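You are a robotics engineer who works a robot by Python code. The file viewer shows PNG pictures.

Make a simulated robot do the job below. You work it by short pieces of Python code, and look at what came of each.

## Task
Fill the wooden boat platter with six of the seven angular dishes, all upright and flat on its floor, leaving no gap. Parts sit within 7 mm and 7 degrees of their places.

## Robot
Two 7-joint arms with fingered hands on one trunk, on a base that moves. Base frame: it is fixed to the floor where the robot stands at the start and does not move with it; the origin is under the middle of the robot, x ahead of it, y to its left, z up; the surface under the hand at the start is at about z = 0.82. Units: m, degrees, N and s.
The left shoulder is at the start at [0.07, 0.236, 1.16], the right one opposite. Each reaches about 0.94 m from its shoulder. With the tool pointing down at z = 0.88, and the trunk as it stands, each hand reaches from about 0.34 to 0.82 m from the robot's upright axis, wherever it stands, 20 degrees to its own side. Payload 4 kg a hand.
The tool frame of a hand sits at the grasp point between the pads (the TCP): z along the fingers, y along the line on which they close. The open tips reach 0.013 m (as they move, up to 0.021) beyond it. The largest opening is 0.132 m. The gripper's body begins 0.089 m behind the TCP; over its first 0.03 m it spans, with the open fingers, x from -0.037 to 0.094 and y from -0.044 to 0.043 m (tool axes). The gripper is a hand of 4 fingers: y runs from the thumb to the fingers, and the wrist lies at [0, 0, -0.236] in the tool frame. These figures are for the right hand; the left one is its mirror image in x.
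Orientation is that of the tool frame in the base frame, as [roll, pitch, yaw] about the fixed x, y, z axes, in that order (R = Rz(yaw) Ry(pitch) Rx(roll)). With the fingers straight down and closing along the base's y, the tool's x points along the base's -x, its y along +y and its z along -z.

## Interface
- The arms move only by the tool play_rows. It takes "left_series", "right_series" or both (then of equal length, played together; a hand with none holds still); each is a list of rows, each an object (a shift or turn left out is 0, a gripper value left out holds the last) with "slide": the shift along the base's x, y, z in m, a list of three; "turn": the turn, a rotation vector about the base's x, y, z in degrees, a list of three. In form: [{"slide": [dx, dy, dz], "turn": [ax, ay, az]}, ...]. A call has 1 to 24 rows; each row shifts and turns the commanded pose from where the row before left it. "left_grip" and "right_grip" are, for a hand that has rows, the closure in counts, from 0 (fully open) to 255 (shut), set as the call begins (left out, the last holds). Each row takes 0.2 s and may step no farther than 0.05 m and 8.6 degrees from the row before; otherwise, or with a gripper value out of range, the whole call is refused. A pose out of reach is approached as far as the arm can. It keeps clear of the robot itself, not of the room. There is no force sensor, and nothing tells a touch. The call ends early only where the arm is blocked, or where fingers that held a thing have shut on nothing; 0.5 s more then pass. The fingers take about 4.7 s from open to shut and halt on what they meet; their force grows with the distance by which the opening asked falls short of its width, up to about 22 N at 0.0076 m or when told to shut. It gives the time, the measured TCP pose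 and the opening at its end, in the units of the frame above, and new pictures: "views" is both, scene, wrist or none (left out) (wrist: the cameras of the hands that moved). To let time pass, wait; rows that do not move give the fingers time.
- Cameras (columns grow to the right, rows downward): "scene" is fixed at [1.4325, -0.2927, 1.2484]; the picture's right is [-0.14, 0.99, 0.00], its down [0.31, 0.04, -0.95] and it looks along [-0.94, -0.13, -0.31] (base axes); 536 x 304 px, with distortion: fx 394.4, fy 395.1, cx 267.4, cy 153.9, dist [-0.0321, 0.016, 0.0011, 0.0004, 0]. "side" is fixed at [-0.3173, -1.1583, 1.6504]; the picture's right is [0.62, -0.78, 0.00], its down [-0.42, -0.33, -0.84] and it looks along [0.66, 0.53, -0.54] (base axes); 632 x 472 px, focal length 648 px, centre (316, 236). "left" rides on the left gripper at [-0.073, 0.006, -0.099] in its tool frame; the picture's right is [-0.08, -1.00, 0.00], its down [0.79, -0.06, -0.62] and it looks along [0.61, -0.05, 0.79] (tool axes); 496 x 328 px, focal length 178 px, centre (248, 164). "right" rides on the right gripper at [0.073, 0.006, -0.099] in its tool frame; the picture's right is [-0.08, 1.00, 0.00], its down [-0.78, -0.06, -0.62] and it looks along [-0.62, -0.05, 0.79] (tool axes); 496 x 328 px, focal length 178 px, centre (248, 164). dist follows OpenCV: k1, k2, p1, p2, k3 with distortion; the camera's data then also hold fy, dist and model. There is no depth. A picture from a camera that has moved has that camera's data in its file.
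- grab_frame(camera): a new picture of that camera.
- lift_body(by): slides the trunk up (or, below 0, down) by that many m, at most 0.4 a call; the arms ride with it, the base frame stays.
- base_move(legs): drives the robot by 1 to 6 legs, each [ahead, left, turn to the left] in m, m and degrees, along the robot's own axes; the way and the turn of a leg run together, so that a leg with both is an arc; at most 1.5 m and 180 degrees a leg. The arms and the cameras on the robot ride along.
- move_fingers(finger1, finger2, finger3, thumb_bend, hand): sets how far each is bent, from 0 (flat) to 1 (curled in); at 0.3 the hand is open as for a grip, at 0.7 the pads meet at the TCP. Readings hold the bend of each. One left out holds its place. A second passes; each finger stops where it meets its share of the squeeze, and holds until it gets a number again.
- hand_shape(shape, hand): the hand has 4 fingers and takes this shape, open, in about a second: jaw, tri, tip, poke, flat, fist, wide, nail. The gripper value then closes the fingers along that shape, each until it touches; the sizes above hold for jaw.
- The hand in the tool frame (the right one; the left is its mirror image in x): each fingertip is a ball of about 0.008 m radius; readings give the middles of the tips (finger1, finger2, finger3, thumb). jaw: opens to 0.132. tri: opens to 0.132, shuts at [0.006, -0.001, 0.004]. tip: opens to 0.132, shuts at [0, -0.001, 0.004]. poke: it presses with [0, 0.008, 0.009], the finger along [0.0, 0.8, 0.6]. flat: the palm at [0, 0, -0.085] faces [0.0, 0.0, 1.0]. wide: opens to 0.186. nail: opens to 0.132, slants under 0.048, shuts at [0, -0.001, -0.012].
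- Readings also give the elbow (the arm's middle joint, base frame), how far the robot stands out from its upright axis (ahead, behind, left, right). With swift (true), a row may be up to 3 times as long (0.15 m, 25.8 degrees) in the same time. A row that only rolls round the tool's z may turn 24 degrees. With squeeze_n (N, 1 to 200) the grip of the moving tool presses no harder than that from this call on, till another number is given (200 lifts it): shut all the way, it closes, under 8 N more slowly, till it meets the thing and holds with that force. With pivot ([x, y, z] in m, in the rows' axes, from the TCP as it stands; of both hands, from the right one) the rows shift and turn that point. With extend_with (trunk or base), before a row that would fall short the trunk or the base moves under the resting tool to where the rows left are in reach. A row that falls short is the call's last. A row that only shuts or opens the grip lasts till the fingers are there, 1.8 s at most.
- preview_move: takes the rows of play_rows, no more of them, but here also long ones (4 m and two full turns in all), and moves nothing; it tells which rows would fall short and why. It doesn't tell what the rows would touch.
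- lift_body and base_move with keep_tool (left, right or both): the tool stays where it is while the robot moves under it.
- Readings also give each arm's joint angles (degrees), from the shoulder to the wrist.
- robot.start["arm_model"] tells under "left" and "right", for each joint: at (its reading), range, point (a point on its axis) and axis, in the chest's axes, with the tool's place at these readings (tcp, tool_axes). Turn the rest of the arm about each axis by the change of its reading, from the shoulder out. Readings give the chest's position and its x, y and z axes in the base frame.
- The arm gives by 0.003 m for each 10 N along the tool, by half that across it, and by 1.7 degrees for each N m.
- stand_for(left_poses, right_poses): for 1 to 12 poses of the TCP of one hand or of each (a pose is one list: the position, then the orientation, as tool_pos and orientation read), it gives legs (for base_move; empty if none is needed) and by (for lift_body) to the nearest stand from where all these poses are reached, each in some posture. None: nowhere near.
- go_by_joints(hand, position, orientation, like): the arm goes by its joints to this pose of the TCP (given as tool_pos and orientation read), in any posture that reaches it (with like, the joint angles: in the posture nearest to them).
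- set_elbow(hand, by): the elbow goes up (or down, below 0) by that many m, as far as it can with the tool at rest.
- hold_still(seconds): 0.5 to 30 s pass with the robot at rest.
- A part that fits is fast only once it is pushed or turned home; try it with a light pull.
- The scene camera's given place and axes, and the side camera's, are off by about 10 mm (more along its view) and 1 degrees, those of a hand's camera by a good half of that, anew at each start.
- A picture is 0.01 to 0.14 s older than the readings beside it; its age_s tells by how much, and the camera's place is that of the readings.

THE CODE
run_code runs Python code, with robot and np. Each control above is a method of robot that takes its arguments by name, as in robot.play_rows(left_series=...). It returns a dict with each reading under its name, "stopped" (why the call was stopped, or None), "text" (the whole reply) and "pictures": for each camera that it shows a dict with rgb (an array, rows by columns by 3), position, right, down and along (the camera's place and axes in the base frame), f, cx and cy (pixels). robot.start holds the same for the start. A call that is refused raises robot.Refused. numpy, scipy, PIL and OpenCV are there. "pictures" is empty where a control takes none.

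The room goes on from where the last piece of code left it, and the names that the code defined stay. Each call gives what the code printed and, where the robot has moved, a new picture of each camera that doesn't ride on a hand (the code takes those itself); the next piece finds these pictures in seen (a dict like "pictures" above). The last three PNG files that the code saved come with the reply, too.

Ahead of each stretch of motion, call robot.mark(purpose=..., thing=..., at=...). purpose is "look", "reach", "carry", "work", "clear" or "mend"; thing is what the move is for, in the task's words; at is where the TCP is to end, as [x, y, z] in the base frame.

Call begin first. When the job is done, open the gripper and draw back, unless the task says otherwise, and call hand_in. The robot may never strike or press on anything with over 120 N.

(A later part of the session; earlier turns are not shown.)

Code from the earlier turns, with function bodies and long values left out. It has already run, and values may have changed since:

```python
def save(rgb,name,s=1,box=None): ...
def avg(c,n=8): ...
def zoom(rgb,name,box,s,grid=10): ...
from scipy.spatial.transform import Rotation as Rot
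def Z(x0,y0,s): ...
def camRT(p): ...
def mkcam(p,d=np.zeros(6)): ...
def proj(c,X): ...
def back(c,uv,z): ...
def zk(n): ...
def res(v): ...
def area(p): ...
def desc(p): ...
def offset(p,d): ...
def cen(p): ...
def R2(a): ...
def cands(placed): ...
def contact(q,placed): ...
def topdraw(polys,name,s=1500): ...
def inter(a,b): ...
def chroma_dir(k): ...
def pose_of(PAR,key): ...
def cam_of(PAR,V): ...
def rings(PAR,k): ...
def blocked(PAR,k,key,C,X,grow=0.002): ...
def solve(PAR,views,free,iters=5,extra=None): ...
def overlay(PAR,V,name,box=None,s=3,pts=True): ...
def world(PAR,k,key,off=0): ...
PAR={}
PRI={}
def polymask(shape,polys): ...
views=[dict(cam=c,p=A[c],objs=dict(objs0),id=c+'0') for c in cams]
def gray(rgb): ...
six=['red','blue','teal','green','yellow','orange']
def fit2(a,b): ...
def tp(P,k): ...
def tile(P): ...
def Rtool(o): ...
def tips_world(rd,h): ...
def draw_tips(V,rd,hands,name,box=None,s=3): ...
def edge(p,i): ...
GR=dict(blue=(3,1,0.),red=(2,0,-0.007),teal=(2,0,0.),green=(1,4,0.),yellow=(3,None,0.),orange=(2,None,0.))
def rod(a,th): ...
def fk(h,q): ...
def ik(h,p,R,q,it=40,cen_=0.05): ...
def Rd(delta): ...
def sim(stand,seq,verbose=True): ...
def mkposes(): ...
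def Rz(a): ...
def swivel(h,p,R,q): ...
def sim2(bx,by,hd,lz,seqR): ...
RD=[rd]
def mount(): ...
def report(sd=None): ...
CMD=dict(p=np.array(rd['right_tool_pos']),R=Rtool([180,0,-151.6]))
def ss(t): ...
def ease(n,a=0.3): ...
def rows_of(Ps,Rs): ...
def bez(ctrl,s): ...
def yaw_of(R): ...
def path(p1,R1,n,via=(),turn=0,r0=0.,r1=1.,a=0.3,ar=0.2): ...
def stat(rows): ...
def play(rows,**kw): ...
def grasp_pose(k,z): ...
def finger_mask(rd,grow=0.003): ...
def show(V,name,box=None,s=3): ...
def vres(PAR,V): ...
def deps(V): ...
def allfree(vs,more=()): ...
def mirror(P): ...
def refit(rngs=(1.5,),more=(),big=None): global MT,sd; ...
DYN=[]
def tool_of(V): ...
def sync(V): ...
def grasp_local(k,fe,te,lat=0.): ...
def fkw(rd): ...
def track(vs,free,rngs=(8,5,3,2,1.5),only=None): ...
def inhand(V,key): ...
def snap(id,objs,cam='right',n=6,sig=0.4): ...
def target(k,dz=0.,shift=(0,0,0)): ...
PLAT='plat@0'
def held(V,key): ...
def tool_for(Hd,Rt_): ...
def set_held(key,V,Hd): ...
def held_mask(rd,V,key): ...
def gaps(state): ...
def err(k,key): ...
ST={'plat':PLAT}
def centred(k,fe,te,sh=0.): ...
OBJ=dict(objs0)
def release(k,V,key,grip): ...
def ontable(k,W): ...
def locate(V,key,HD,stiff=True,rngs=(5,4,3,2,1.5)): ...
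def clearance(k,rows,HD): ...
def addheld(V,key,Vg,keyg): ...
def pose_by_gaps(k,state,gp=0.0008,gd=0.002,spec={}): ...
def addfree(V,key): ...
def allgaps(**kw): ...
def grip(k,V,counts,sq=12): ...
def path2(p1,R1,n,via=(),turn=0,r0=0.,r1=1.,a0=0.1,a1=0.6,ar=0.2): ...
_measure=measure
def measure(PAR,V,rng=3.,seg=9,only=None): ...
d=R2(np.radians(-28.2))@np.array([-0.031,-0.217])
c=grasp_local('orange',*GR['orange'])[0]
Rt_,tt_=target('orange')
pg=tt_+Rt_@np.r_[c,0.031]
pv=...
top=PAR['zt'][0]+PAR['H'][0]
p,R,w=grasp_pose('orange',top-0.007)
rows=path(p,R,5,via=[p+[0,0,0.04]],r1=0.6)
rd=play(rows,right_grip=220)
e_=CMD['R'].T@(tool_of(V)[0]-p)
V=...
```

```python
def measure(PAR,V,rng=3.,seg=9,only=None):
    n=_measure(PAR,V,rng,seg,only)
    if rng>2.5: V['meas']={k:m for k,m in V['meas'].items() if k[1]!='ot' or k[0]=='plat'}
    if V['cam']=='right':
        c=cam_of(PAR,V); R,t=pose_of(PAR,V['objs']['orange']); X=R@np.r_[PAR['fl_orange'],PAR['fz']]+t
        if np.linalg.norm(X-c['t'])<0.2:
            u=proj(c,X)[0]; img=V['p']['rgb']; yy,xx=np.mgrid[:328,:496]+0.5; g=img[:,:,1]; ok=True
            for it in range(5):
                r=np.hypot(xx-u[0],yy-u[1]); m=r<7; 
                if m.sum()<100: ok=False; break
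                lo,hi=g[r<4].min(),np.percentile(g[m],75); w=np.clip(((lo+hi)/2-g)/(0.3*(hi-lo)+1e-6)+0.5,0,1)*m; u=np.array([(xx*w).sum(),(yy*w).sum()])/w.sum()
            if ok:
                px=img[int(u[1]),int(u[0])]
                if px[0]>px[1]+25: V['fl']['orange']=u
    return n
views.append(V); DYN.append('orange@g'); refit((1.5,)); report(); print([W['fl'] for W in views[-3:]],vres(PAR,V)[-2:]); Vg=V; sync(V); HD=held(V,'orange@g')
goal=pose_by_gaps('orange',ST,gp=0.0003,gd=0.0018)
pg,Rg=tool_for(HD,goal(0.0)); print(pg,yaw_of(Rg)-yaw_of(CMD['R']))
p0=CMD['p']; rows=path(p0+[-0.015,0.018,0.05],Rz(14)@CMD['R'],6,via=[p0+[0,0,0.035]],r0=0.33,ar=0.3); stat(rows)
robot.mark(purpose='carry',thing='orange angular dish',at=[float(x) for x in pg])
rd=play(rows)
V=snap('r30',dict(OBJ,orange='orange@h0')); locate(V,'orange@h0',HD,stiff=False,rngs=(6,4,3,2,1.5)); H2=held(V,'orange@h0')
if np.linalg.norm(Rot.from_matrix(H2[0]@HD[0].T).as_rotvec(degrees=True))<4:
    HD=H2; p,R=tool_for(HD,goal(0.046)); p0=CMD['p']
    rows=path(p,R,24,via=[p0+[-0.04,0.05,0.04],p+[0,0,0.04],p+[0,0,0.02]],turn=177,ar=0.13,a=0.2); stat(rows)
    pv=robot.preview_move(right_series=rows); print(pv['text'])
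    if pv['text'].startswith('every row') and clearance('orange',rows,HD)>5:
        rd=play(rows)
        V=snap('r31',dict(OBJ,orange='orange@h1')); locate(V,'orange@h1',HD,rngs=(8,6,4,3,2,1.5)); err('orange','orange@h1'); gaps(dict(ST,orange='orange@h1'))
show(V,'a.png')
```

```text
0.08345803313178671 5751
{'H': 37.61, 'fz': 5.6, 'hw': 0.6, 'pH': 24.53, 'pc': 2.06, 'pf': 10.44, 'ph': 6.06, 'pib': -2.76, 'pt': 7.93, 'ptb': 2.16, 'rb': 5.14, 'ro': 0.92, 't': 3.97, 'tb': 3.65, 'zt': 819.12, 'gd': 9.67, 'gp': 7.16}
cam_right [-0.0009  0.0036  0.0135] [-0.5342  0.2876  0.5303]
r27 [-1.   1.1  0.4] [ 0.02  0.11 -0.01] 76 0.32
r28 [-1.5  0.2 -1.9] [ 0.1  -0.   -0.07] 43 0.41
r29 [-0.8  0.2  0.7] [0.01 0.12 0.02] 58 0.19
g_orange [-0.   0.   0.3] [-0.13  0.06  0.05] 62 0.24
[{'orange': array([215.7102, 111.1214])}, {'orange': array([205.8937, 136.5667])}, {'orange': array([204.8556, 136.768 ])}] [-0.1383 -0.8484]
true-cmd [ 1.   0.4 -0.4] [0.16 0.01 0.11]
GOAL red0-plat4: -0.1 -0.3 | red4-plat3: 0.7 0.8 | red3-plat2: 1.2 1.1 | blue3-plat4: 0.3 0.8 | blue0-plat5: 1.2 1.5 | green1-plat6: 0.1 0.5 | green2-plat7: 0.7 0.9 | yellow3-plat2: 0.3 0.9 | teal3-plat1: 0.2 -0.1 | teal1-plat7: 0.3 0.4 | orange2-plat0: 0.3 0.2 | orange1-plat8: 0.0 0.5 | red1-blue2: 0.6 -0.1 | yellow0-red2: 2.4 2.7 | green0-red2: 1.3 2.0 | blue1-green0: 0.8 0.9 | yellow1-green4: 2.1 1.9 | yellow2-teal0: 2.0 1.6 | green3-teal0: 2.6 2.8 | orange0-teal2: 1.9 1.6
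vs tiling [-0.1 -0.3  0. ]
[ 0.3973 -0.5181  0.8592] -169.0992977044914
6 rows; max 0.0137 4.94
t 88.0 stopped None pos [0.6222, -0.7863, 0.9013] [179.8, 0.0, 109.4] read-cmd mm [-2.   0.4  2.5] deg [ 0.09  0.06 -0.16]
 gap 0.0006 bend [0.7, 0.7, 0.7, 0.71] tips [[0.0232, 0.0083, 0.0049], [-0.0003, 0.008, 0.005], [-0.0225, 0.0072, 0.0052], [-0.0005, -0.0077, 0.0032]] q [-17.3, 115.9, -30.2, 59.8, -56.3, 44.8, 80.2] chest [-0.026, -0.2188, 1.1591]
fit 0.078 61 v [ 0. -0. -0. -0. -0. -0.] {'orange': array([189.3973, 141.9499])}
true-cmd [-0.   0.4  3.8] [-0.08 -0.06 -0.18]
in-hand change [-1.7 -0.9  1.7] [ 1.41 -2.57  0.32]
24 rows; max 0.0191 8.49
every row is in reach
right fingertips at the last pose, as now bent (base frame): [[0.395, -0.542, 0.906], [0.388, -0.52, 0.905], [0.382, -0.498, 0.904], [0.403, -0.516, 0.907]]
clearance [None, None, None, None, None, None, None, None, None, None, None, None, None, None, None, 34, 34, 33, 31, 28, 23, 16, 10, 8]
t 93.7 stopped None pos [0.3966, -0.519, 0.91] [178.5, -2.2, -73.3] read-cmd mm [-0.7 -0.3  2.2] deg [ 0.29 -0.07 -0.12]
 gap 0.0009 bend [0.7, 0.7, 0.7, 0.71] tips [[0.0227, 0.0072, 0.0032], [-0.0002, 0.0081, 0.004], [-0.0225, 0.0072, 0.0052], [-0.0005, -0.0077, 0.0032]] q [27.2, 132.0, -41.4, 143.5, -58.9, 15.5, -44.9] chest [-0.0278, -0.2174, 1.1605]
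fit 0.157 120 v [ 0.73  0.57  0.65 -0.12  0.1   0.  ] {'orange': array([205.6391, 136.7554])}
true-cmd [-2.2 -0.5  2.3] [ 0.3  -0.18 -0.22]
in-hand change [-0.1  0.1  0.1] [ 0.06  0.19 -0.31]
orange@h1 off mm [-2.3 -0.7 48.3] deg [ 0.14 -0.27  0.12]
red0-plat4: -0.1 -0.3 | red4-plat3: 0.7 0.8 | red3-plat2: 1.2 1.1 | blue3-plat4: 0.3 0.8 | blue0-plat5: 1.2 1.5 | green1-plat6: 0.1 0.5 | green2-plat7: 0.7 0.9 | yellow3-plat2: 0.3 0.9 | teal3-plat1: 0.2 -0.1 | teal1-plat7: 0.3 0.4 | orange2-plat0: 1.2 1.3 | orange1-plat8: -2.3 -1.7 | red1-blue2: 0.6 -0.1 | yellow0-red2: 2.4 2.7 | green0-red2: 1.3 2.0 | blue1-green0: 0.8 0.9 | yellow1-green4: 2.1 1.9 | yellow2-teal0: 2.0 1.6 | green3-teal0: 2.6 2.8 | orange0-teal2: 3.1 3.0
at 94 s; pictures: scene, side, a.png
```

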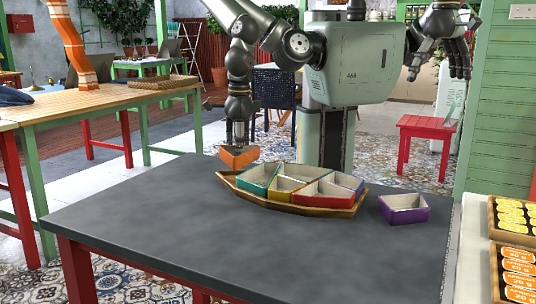

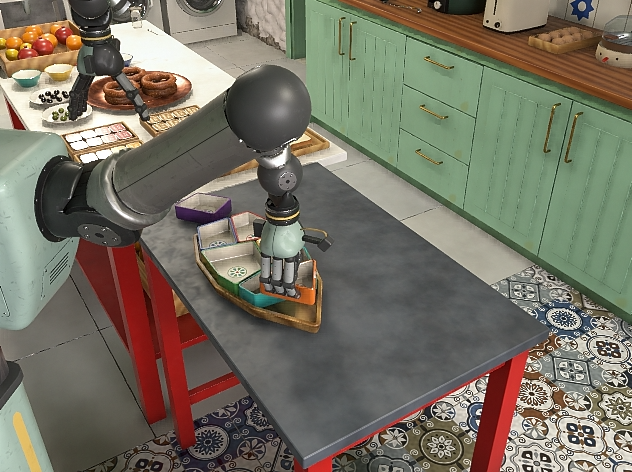

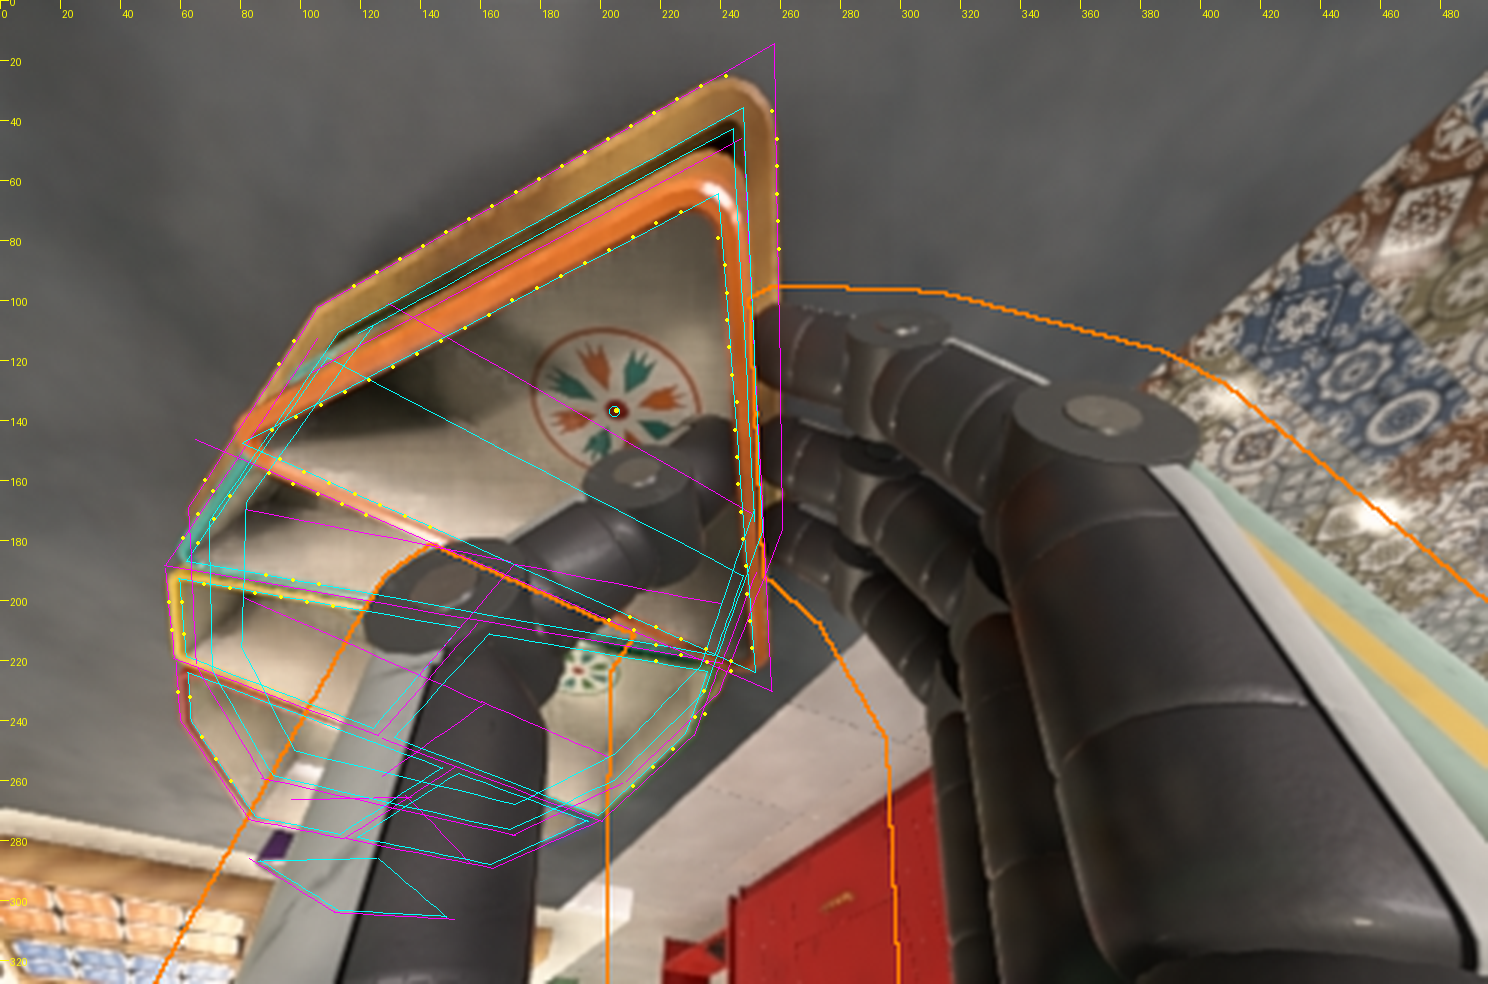

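```python
HD0=held(Vg,'orange@g')
def sagged(H,a):
    Rx=Rot.from_euler('x',a,degrees=True).as_matrix(); pv=np.array([0,0,0.004]); return Rx@H[0],Rx@(H[1]-pv)+pv
for a in (0,-0.7,-1.4,-2.1):
    print('sag',a); locate(V,'orange@h1',sagged(HD0,a),rngs=(3,2,1.5)); print(np.sum(np.log1p((vres(PAR,V)/1.5)**2))); err('orange','orange@h1')
locate(V,'orange@h1',sagged(HD0,-1),stiff=False,rngs=(2,1.5)); err('orange','orange@h1')
S=snap('s31',dict(OBJ,orange='orange@h1'),'scene'); S2=snap('d31',dict(OBJ,orange='orange@h1'),'side')
S2['mask']=polymask((472,632),[[(255,200),(305,200),(300,297),(260,292)]])
for rng in (2,1.5,1.5):
    measure(PAR,V,rng); measure(PAR,S,rng,seg=6,only=['orange']); measure(PAR,S2,rng,seg=6,only=['orange']); m,n,s_=solve(PAR,[V,S,S2],['orange@h1','v_r31'])
err('orange','orange@h1'); print(s_['orange@h1']); H2=held(V,'orange@h1'); print(np.round((H2[1]-HD0[1])*1000,1),np.round(Rot.from_matrix(H2[0]@HD0[0].T).as_rotvec(degrees=True),2))
show(V,'a.png',(40,0,300,300),4); show(S,'b.png',(200,120,320,220),10); show(S2,'c.png',(230,240,340,340),10)
```

```text
sag 0
fit 0.149 119 v [ 0.72  0.57  0.65 -0.12  0.1   0.  ] {'orange': array([205.6391, 136.7554])}
true-cmd [-2.2 -0.5  2.3] [ 0.3  -0.18 -0.21]
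in-hand change [-0.2  0.3  0.4] [-0.19 -0.15 -0.07]
26.516012966889306
orange@h1 off mm [-2.9 -2.5 49.8] deg [-2.47  0.68  0.2 ]
sag -0.7
fit 0.135 116 v [ 0.71  0.51  0.64 -0.1   0.09  0.  ] {'orange': array([205.6391, 136.7554])}
true-cmd [-2.2 -0.5  2.3] [ 0.31 -0.17 -0.21]
in-hand change [-0.2  0.2 -0.1] [ 0.03 -0.09 -0.18]
22.518878320924692
orange@h1 off mm [-3.1 -2.6 49.9] deg [-2.65  1.14  0.31]
sag -1.4
fit 0.132 116 v [ 0.7   0.45  0.65 -0.09  0.09  0.  ] {'orange': array([205.6391, 136.7554])}
true-cmd [-2.2 -0.5  2.3] [ 0.33 -0.17 -0.21]
in-hand change [-0.2  0.1 -0.7] [ 0.31 -0.03 -0.25]
24.7148536683088
orange@h1 off mm [-3.3 -2.7 50.1] deg [-2.81  1.52  0.37]
sag -2.1
fit 0.189 117 v [ 0.7   0.39  0.65 -0.07  0.09  0.01] {'orange': array([205.6391, 136.7554])}
true-cmd [-2.2 -0.6  2.2] [ 0.34 -0.16 -0.21]
in-hand change [-0.2 -0.1 -1.2] [ 0.53  0.03 -0.36]
27.47112082295
orange@h1 off mm [-3.4 -2.7 50.1] deg [-3.    1.97  0.47]
fit 0.126 116 v [ 0.71  0.52  0.69 -0.11  0.11  0.01] {'orange': array([205.6391, 136.7554])}
true-cmd [-2.2 -0.5  2.2] [ 0.31 -0.19 -0.21]
in-hand change [-0.8 -0.3  0.2] [ 0.93 -0.99 -0.32]
orange@h1 off mm [-2.9 -1.9 49.3] deg [-1.62  0.8   0.45]
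orange@h1 off mm [-3.1 -2.3 49.6] deg [-2.07  1.1   0.5 ]
[0.0002 0.0003 0.0025 0.0003 0.0063 0.004 ]
[-0.5  0.4  0.6] [-0.47 -0.63 -0.37]
at 94 s; pictures: a.png, b.png, c.png
```

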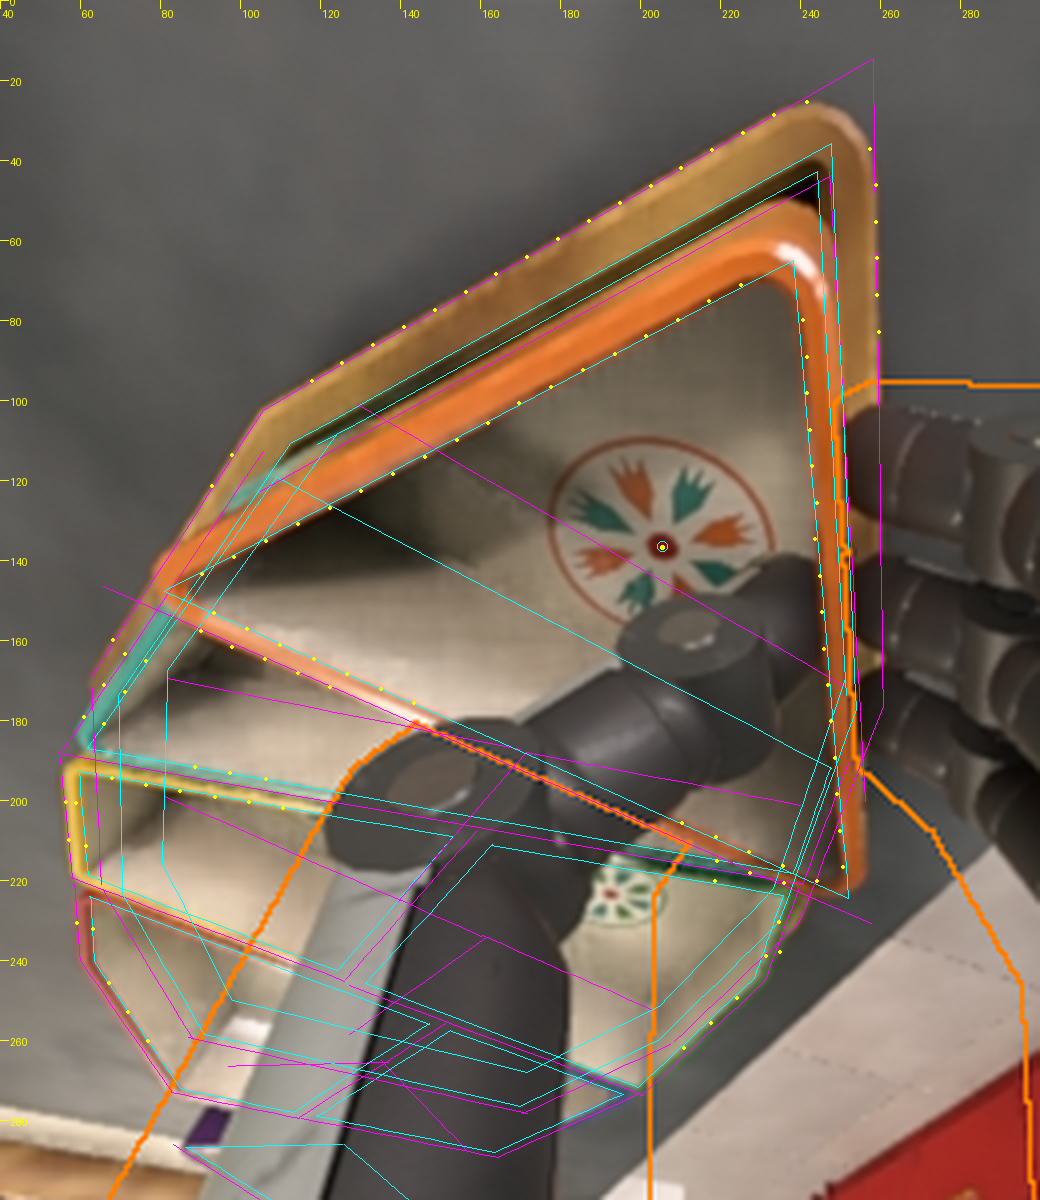

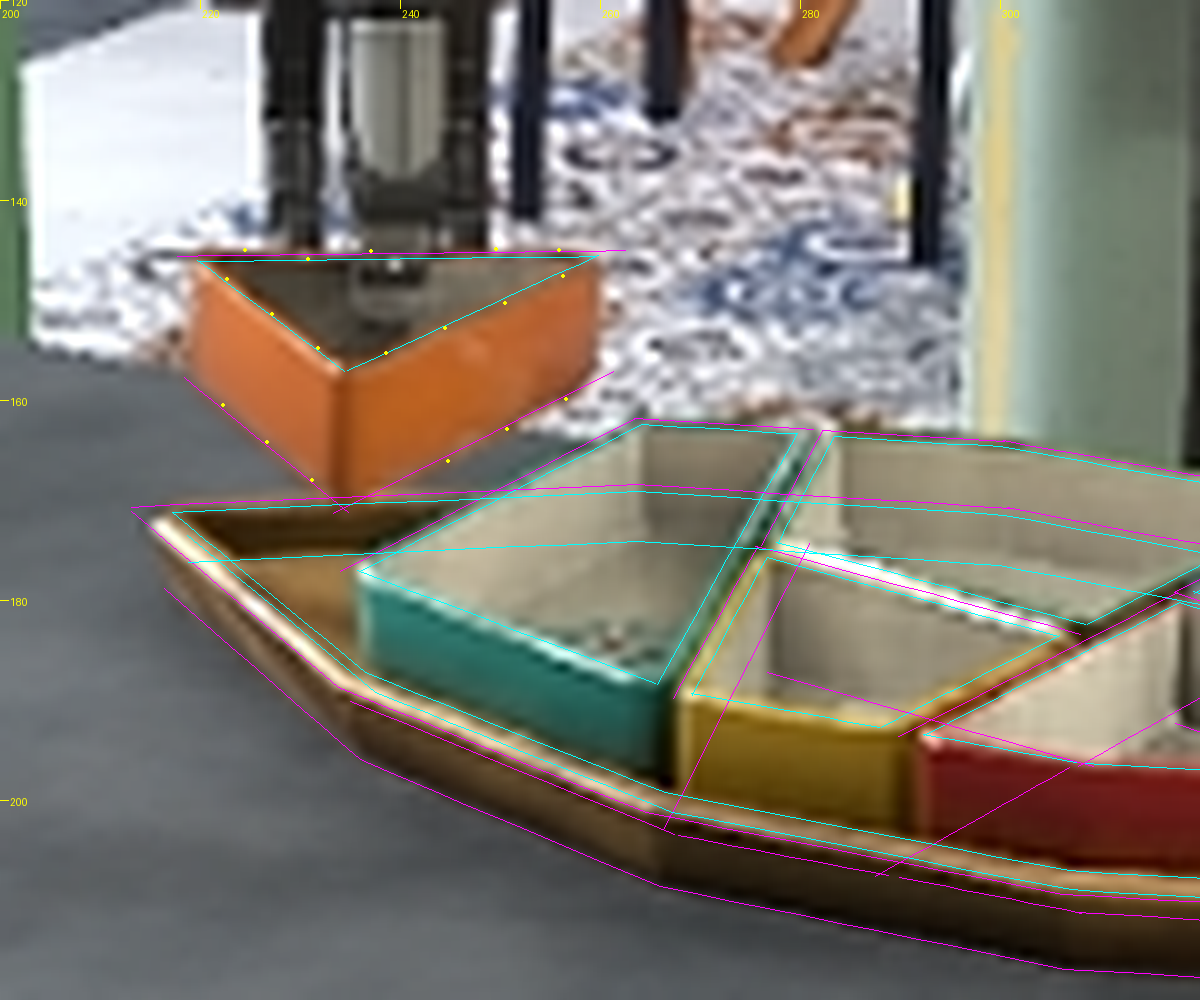

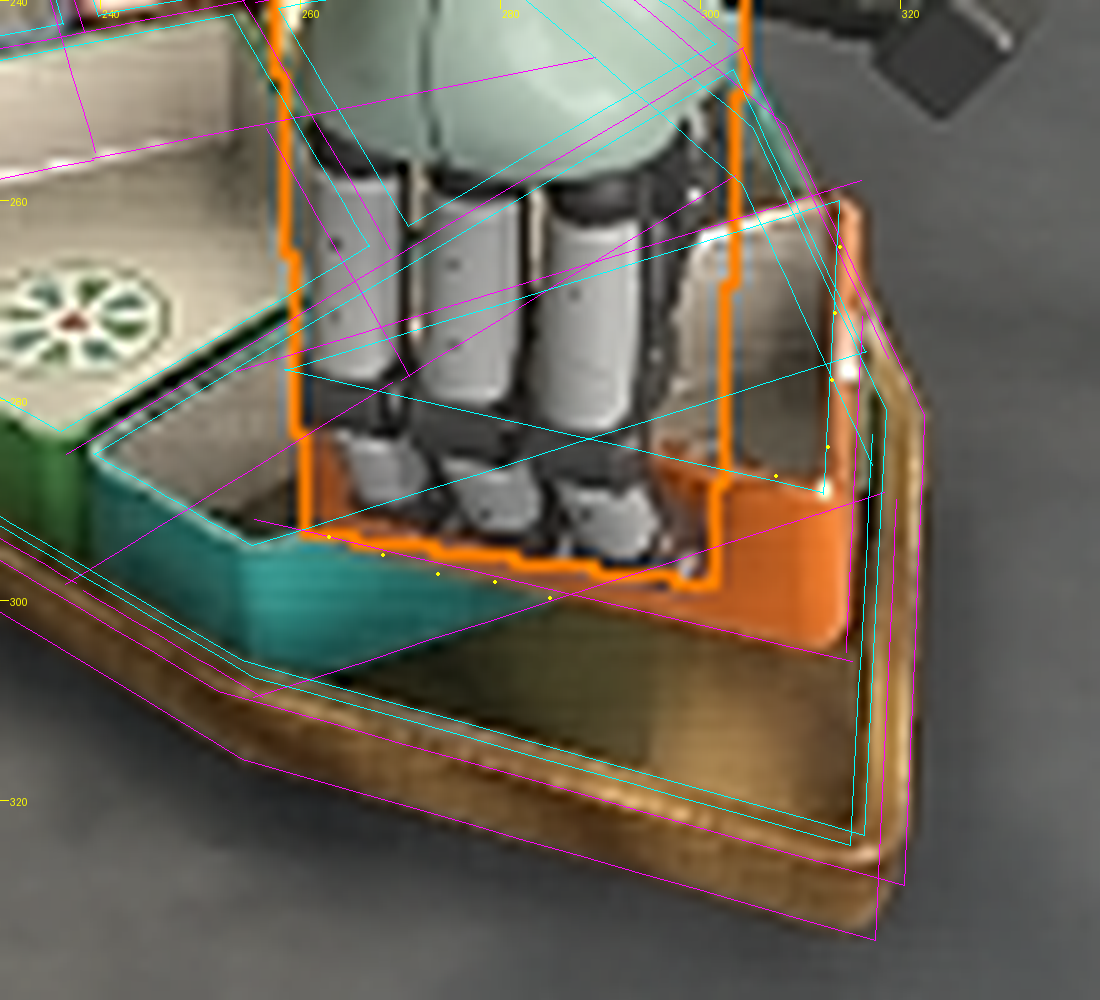

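```python
locate(V,'orange@h1',sagged(HD0,-0.7),rngs=(3,2,1.5)); H1=held(V,'orange@h1')
HD=(Rot.from_matrix([H1[0],H2[0]]).mean().as_matrix(),(H1[1]+H2[1])/2); sync(V)
goal=pose_by_gaps('orange',ST,gp=0.0004,gd=0.0016)
p,R=tool_for(HD,goal(0.017)); rows=path(p,R,6,via=[p+[0,0,0.031],p+[0,0,0.029],p+[0,0,0.02]],r1=0.34); stat(rows)
pv=robot.preview_move(right_series=rows+[dict(slide=[0,0,-0.017])]); print(pv['text'])
if pv['text'].startswith('every row'):
    rd=play(rows)
    V=snap('r32',dict(OBJ,orange='orange@h2')); locate(V,'orange@h2',HD); err('orange','orange@h2'); gaps(dict(plat=PLAT,teal='teal@P',orange='orange@h2')); show(V,'a.png')
```

```text
fit 0.135 116 v [ 0.71  0.51  0.64 -0.1   0.09  0.  ] {'orange': array([205.6391, 136.7554])}
true-cmd [-2.2 -0.5  2.3] [ 0.31 -0.17 -0.21]
in-hand change [-0.2  0.2 -0.1] [ 0.03 -0.09 -0.18]
true-cmd [-2.2 -0.5  2.3] [ 0.31 -0.17 -0.21]
GOAL red0-plat4: -0.1 -0.3 | red4-plat3: 0.7 0.8 | red3-plat2: 1.2 1.1 | blue3-plat4: 0.3 0.8 | blue0-plat5: 1.2 1.5 | green1-plat6: 0.1 0.5 | green2-plat7: 0.7 0.9 | yellow3-plat2: 0.3 0.9 | teal3-plat1: 0.2 -0.1 | teal1-plat7: 0.3 0.4 | orange2-plat0: 0.4 0.3 | orange1-plat8: 0.2 0.6 | red1-blue2: 0.6 -0.1 | yellow0-red2: 2.4 2.7 | green0-red2: 1.3 2.0 | blue1-green0: 0.8 0.9 | yellow1-green4: 2.1 1.9 | yellow2-teal0: 2.0 1.6 | green3-teal0: 2.6 2.8 | orange0-teal2: 1.7 1.4
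vs tiling [-0.  -0.1  0. ]
6 rows; max 0.0082 1.32
every row is in reach
right fingertips at the last pose, as now bent (base frame): [[0.397, -0.541, 0.855], [0.391, -0.519, 0.855], [0.385, -0.497, 0.854], [0.406, -0.514, 0.856]]
t 95.3 stopped None pos [0.3976, -0.5171, 0.8754] [-179.9, -0.3, -73.6] read-cmd mm [ 0.1  0.8 -0.9] deg [-0.11  0.22  0.21]
 gap 0.0009 bend [0.7, 0.7, 0.7, 0.71] tips [[0.0227, 0.0072, 0.0032], [-0.0002, 0.0081, 0.004], [-0.0225, 0.0072, 0.0052], [-0.0005, -0.0077, 0.0032]] q [27.8, 128.5, -48.8, 142.4, -55.0, 9.1, -47.0] chest [-0.0276, -0.2175, 1.1605]
fit 0.137 131 v [ 1.25 -0.5  -0.22 -0.1   0.09 -0.02] {'orange': array([205.6548, 136.7134])}
true-cmd [ 0.  -0.5 -0.3] [-0.17  0.05  0.03]
in-hand change [0.  0.  0.1] [ 0.12  0.01 -0.13]
orange@h2 off mm [-0.  -0.7 16.5] deg [-0.15 -0.07  0.17]
teal3-plat1: 0.2 -0.1 | teal1-plat7: 0.3 0.4 | orange2-plat0: -0.2 -0.0 | orange1-plat8: -0.2 0.6 | orange0-teal2: 2.1 2.2
at 95 s; pictures: scene, side, a.png
```

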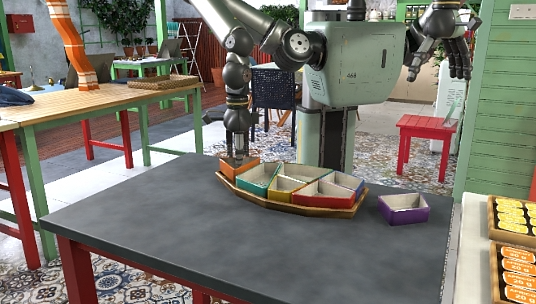

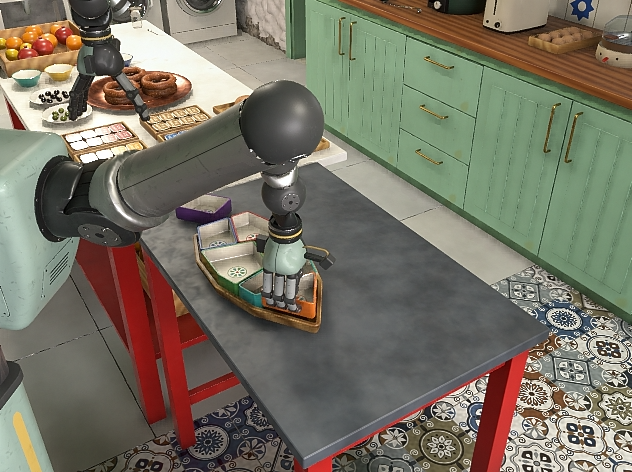

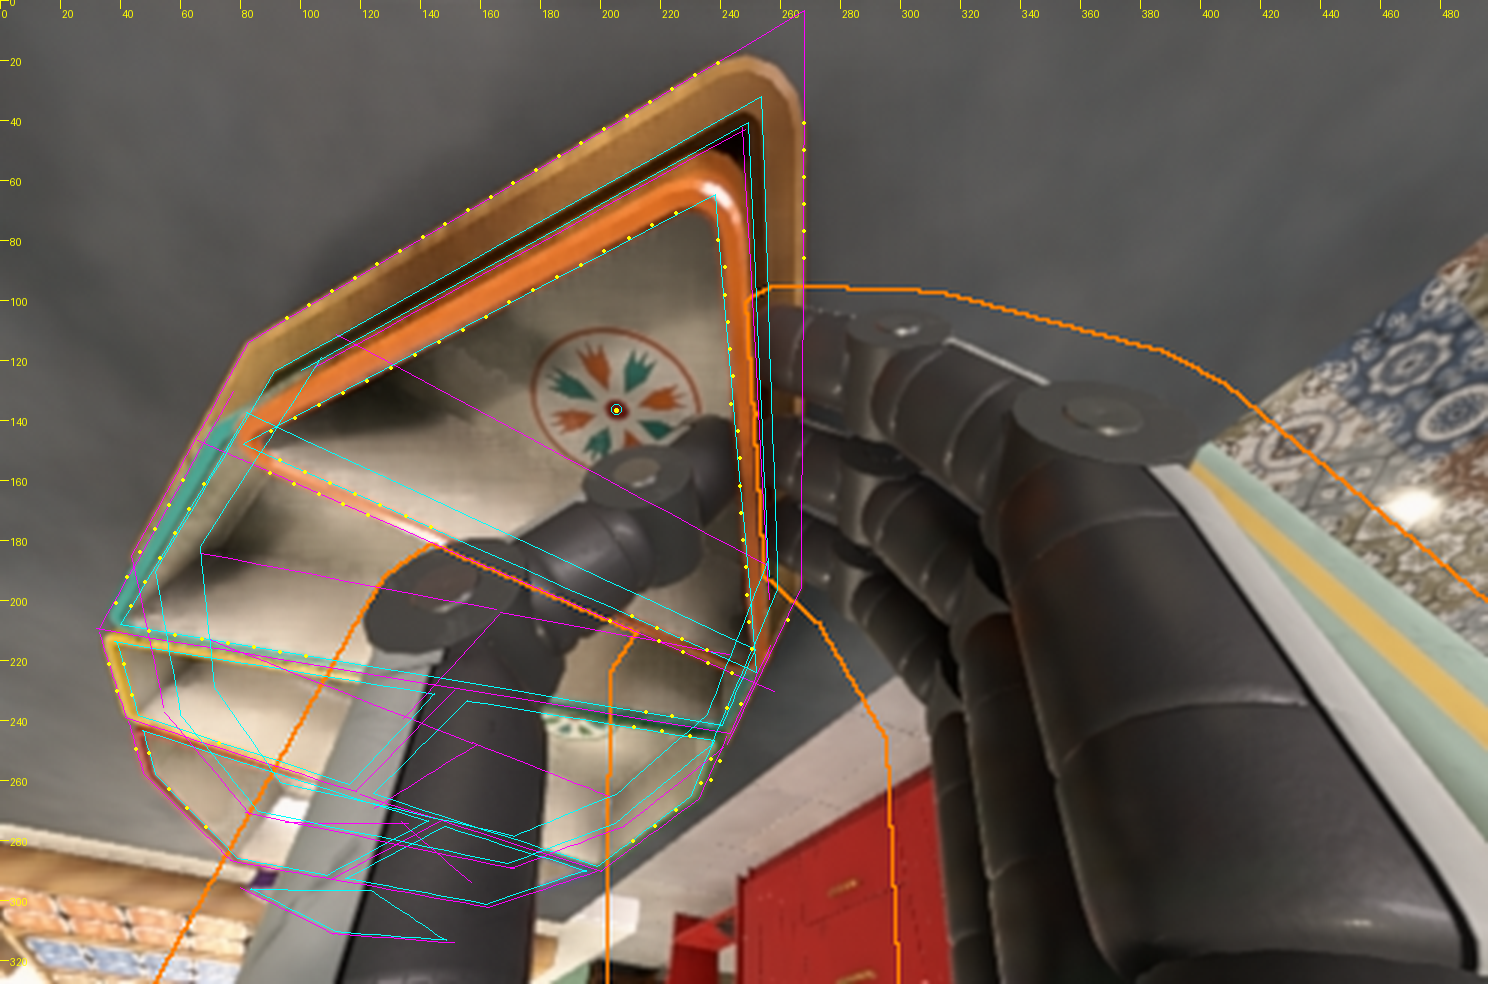

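```python
sync(V)
p,R=tool_for(HD,goal(0.0)); rows=path(p,R,4,via=[p+[0,0,0.016],p+[0,0,0.01]],r1=0.5); stat(rows)
rd=play(rows)
V=snap('r33',dict(OBJ,orange='orange@h3')); locate(V,'orange@h3',HD); err('orange','orange@h3'); gaps(dict(plat=PLAT,teal='teal@P',orange='orange@h3')); save(V['p']['rgb'],'a.png',3); zoom(avg('scene',4)['rgb'],'b.png',(200,130,380,230),8)
```

```text
true-cmd [ 0.  -0.5 -0.3] [-0.17  0.05  0.03]
4 rows; max 0.0059 0.09
t 96.6 stopped None pos [0.3983, -0.5171, 0.8599] [-179.9, -0.3, -73.6] read-cmd mm [0.8 0.8 0.6] deg [-0.11  0.22  0.21]
 gap 0.0009 bend [0.7, 0.7, 0.7, 0.71] tips [[0.0227, 0.0072, 0.0032], [-0.0002, 0.0081, 0.004], [-0.0225, 0.0072, 0.0052], [-0.0005, -0.0077, 0.0032]] q [26.6, 126.2, -50.3, 141.8, -54.3, 6.2, -47.2] chest [-0.0278, -0.2175, 1.1605]
fit 0.117 126 v [ 1.1  -0.44  1.06  0.03  0.03  0.04] {'orange': array([205.6713, 136.9285])}
true-cmd [0.5 0.1 0.7] [-0.03  0.18  0.09]
in-hand change [-0.   0.1 -0. ] [ 0.07 -0.08 -0.03]
orange@h3 off mm [ 0.3 -0.   0.6] deg [0.06 0.13 0.14]
teal3-plat1: 0.2 -0.1 | teal1-plat7: 0.3 0.4 | orange2-plat0: 0.2 0.3 | orange1-plat8: 0.4 1.1 | orange0-teal2: 1.4 1.3
at 97 s; pictures: scene, side, a.png, b.png
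```

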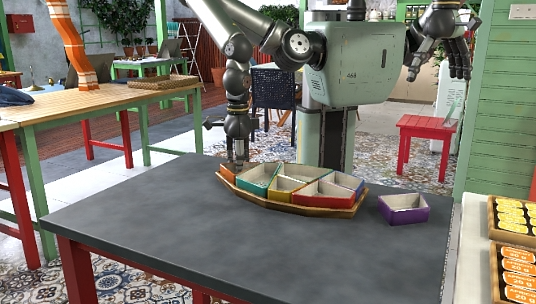

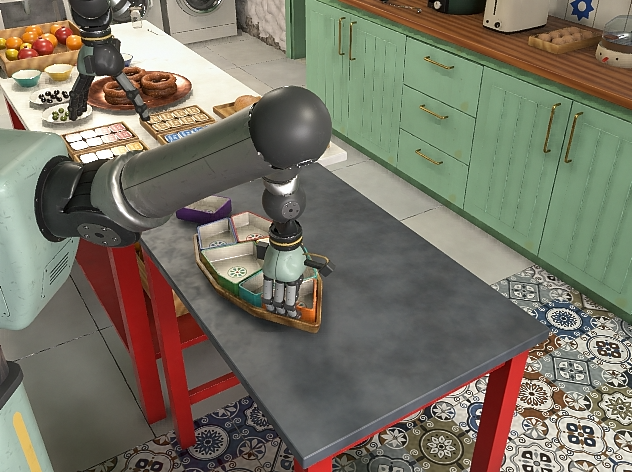

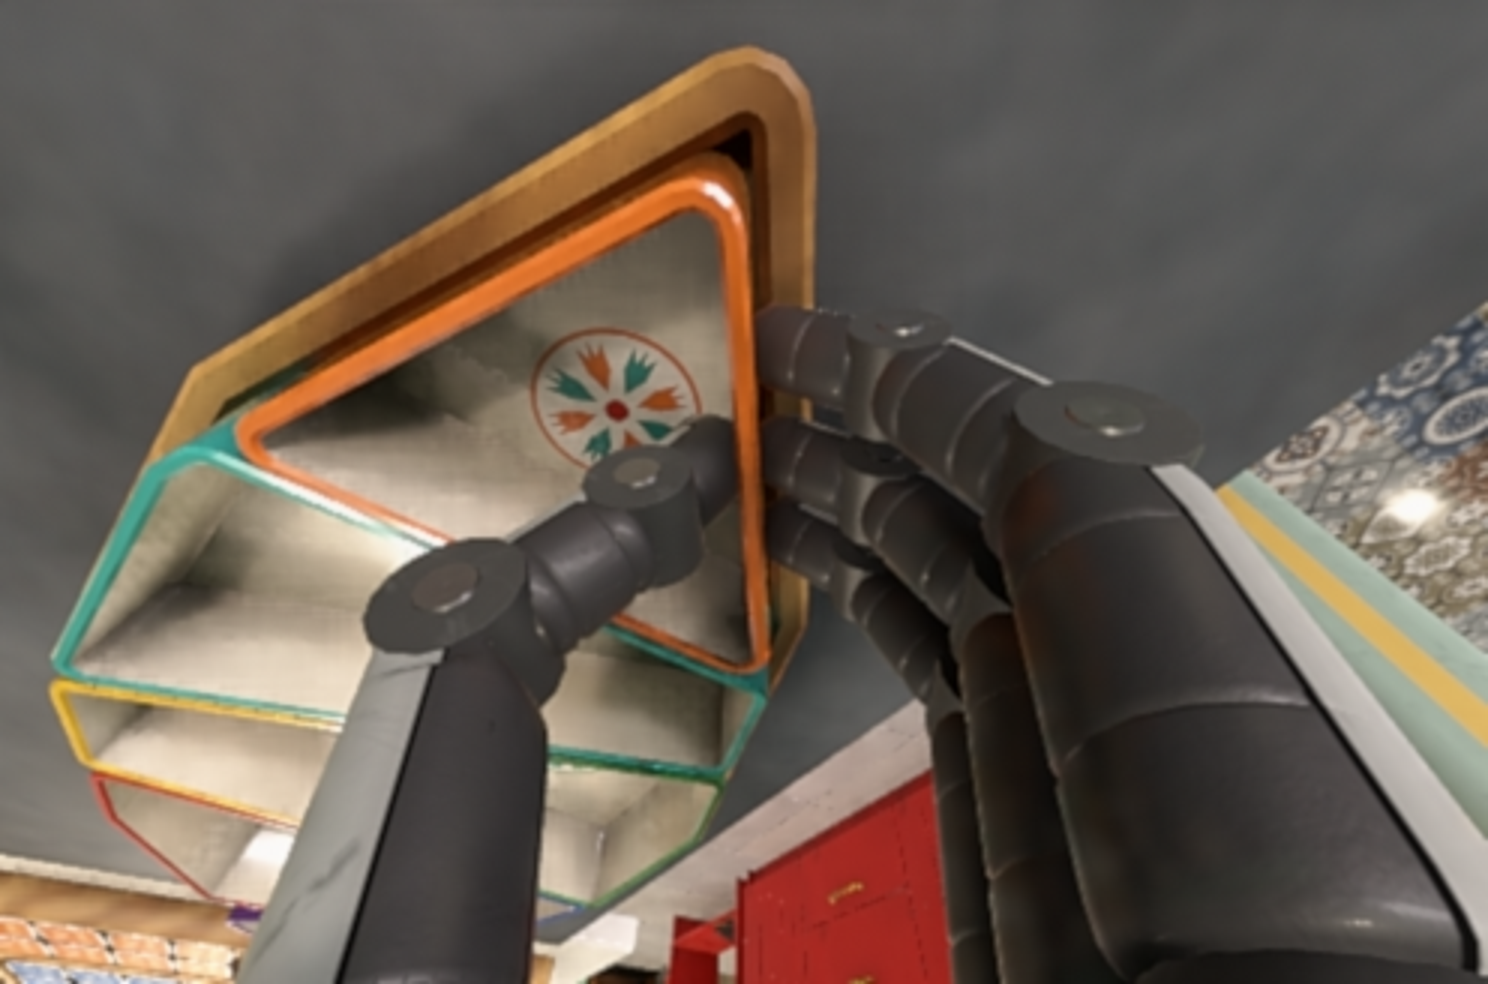

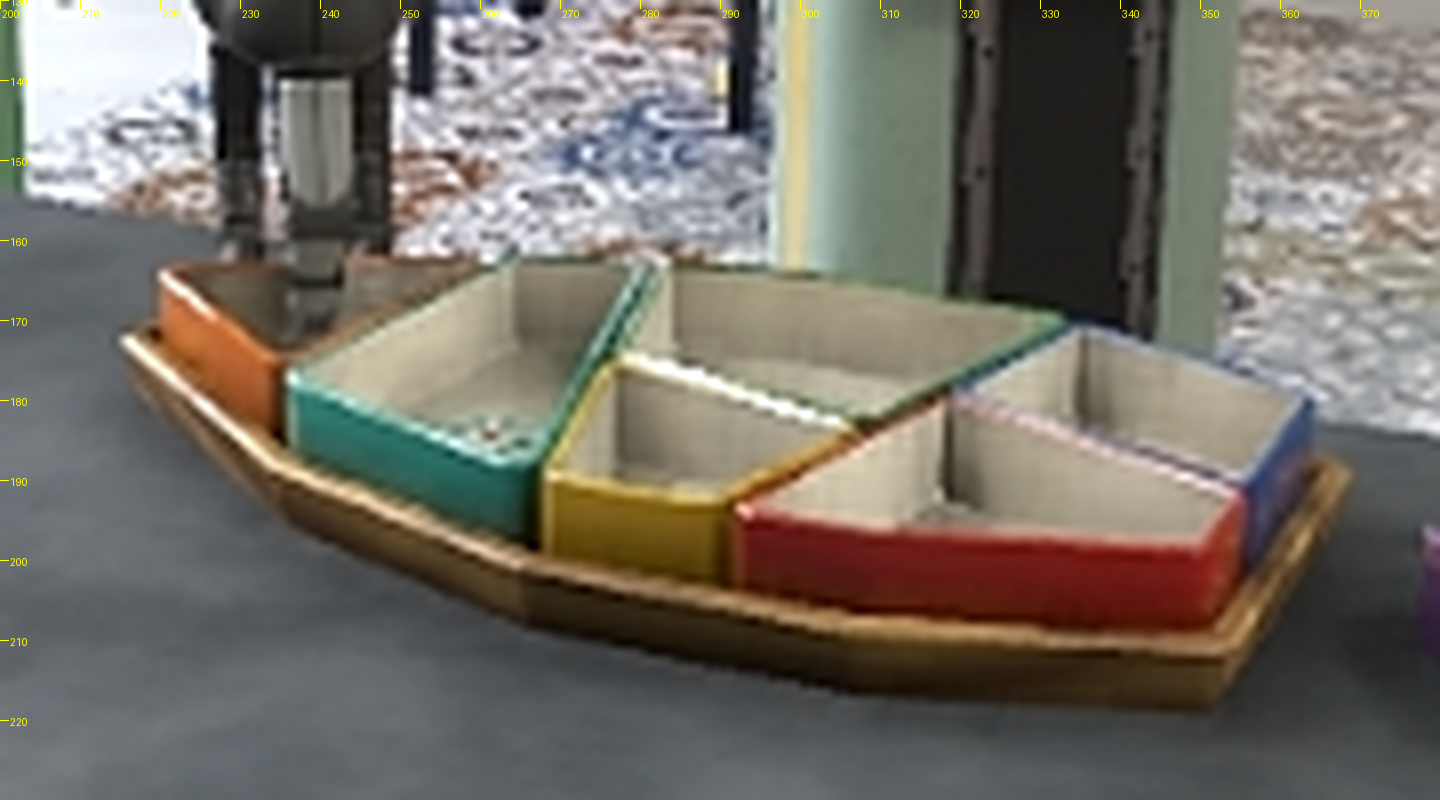

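```python
sync(V); W=release('orange',V,'orange@h3',215)
p0=CMD['p']; p=np.array([0.43,-0.65,1.06])
rows=path2(p,Rtool([180,0,yaw_of(CMD['R'])]),16,via=[p0+[0,0,0.06],p0+[0,-0.01,0.09]],a0=0.08,a1=0.7); stat(rows); print(np.round([r['slide'] for r in rows[:4]],4))
pv=robot.preview_move(right_series=rows); print(pv['text'])
if pv['text'].startswith('every row'):
    robot.mark(purpose='clear',thing='orange angular dish',at=[float(x) for x in p])
    rd=play(rows,right_grip=0)
    F={k:k+'@F' for k in six}; F.update(plat='plat@F',purple='purple@F')
    for k in six: PAR[k+'@F']=np.r_[PAR[k+'@P'],PAR['zt']+PAR['pf'],0,0]
    PAR['plat@F']=PAR['plat@0'].copy(); PAR['purple@F']=PAR['purple@0'].copy()
    V=snap('rF',F); locate(V,None,None); S=snap('sF',F,'scene'); S2=snap('dF',F,'side')
    track([V,S,S2],list(F.values())+['v_rF'],rngs=(2,1.5,1.5)); PLAT='plat@F'
    for k in six: err(k,k+'@F')
    print('platter',(PAR['plat@F']-PAR['plat@0'])*[1e3,1e3,57.3],'purple',(PAR['purple@F']-PAR['purple@0'])*[1e3,1e3,57.3])
    save(V['p']['rgb'],'a.png',3); zoom(S2['p']['rgb'],'b.png',(165,180,345,345),7); zoom(S['p']['rgb'],'c.png',(200,130,440,240),6)
```

```text
true-cmd [0.5 0.1 0.7] [-0.03  0.18  0.09]
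t 97.9 stopped None pos [0.3985, -0.5166, 0.8598] [-179.8, -0.3, -73.6] read-cmd mm [ 0.5  1.2 -0.2] deg [-0.05 -0.05  0.13]
 gap 0.0207 bend [0.64, 0.64, 0.63, 0.64] tips [[0.0225, 0.0176, 0.0057], [0.0002, 0.0176, 0.0048], [-0.0235, 0.019, 0.0064], [0.0002, -0.0205, 0.0031]] q [26.6, 126.1, -50.3, 141.9, -54.2, 6.0, -47.1] chest [-0.0278, -0.2174, 1.1605]
track 0.106 128
orange@P off mm [0.9 0.1 0. ] deg [ 0.    0.   -0.05]
red0-plat4: -0.1 -0.3 | red4-plat3: 0.7 0.8 | red3-plat2: 1.2 1.1 | blue3-plat4: 0.3 0.8 | blue0-plat5: 1.2 1.5 | green1-plat6: 0.1 0.5 | green2-plat7: 0.7 0.9 | yellow3-plat2: 0.3 0.9 | teal3-plat1: 0.2 -0.1 | teal1-plat7: 0.3 0.4 | orange2-plat0: 0.1 -0.1 | orange1-plat8: 1.2 1.5 | red1-blue2: 0.6 -0.1 | yellow0-red2: 2.4 2.7 | green0-red2: 1.3 2.0 | blue1-green0: 0.8 0.9 | yellow1-green4: 2.1 1.9 | yellow2-teal0: 2.0 1.6 | green3-teal0: 2.6 2.8 | orange0-teal2: 1.3 0.8
true-cmd [ 0.2  0.5 -0.3] [-0.01 -0.23 -0.03]
16 rows; max 0.0257 0.04
[[ 0.     -0.0001  0.01  ]
 [ 0.0003 -0.0023  0.0256]
 [ 0.0013 -0.0071  0.0246]
 [ 0.0026 -0.0119  0.0226]]
every row is in reach
right fingertips at the last pose, as now bent (base frame): [[0.419, -0.676, 1.055], [0.413, -0.654, 1.055], [0.405, -0.632, 1.054], [0.449, -0.643, 1.057]]
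t 101.4 stopped None pos [0.431, -0.6502, 1.06] [179.8, 0.0, -73.7] read-cmd mm [ 1.  -0.2  0. ] deg [-0.06  0.19  0.05]
 gap 0.132 bend [0.29, 0.29, 0.3, 0.26] tips [[0.0232, 0.0751, 0.0056], [0.0, 0.0745, 0.0049], [-0.0222, 0.0737, 0.0054], [0.0, -0.076, 0.0041]] q [33.7, 145.1, -43.0, 115.6, -73.1, 40.5, -81.8] chest [-0.0281, -0.2175, 1.1602]
fit 0.134 75 v [ 0.24  0.74  0.61  0.    0.13 -0.11] {'teal': array([213.6925, 169.0137]), 'orange': array([235.3195, 147.7964])}
true-cmd [-0.   0.1 -0. ] [-0.02  0.17  0.  ]
track 0.121 241
red@F off mm [-1.6  3.4  0.5] deg [0.44 0.23 0.51]
blue@F off mm [1.5 1.8 0.7] deg [0.9  0.22 0.05]
teal@F off mm [ 0.5  3.  -2.5] deg [ 0.51 -0.26 -1.77]
green@F off mm [-2.5  0.8 -1. ] deg [-0.18  0.55  0.62]
yellow@F off mm [2.7 1.2 0.6] deg [ 0.64 -2.19 -3.12]
orange@F off mm [ 0.8  1.4 -0.4] deg [1.19 0.63 0.83]
platter [ 0.0048 -0.8462 -0.2158] purple [0.9546 0.4657 0.7155]
at 101 s; pictures: scene, side, a.png, b.png, c.png
```

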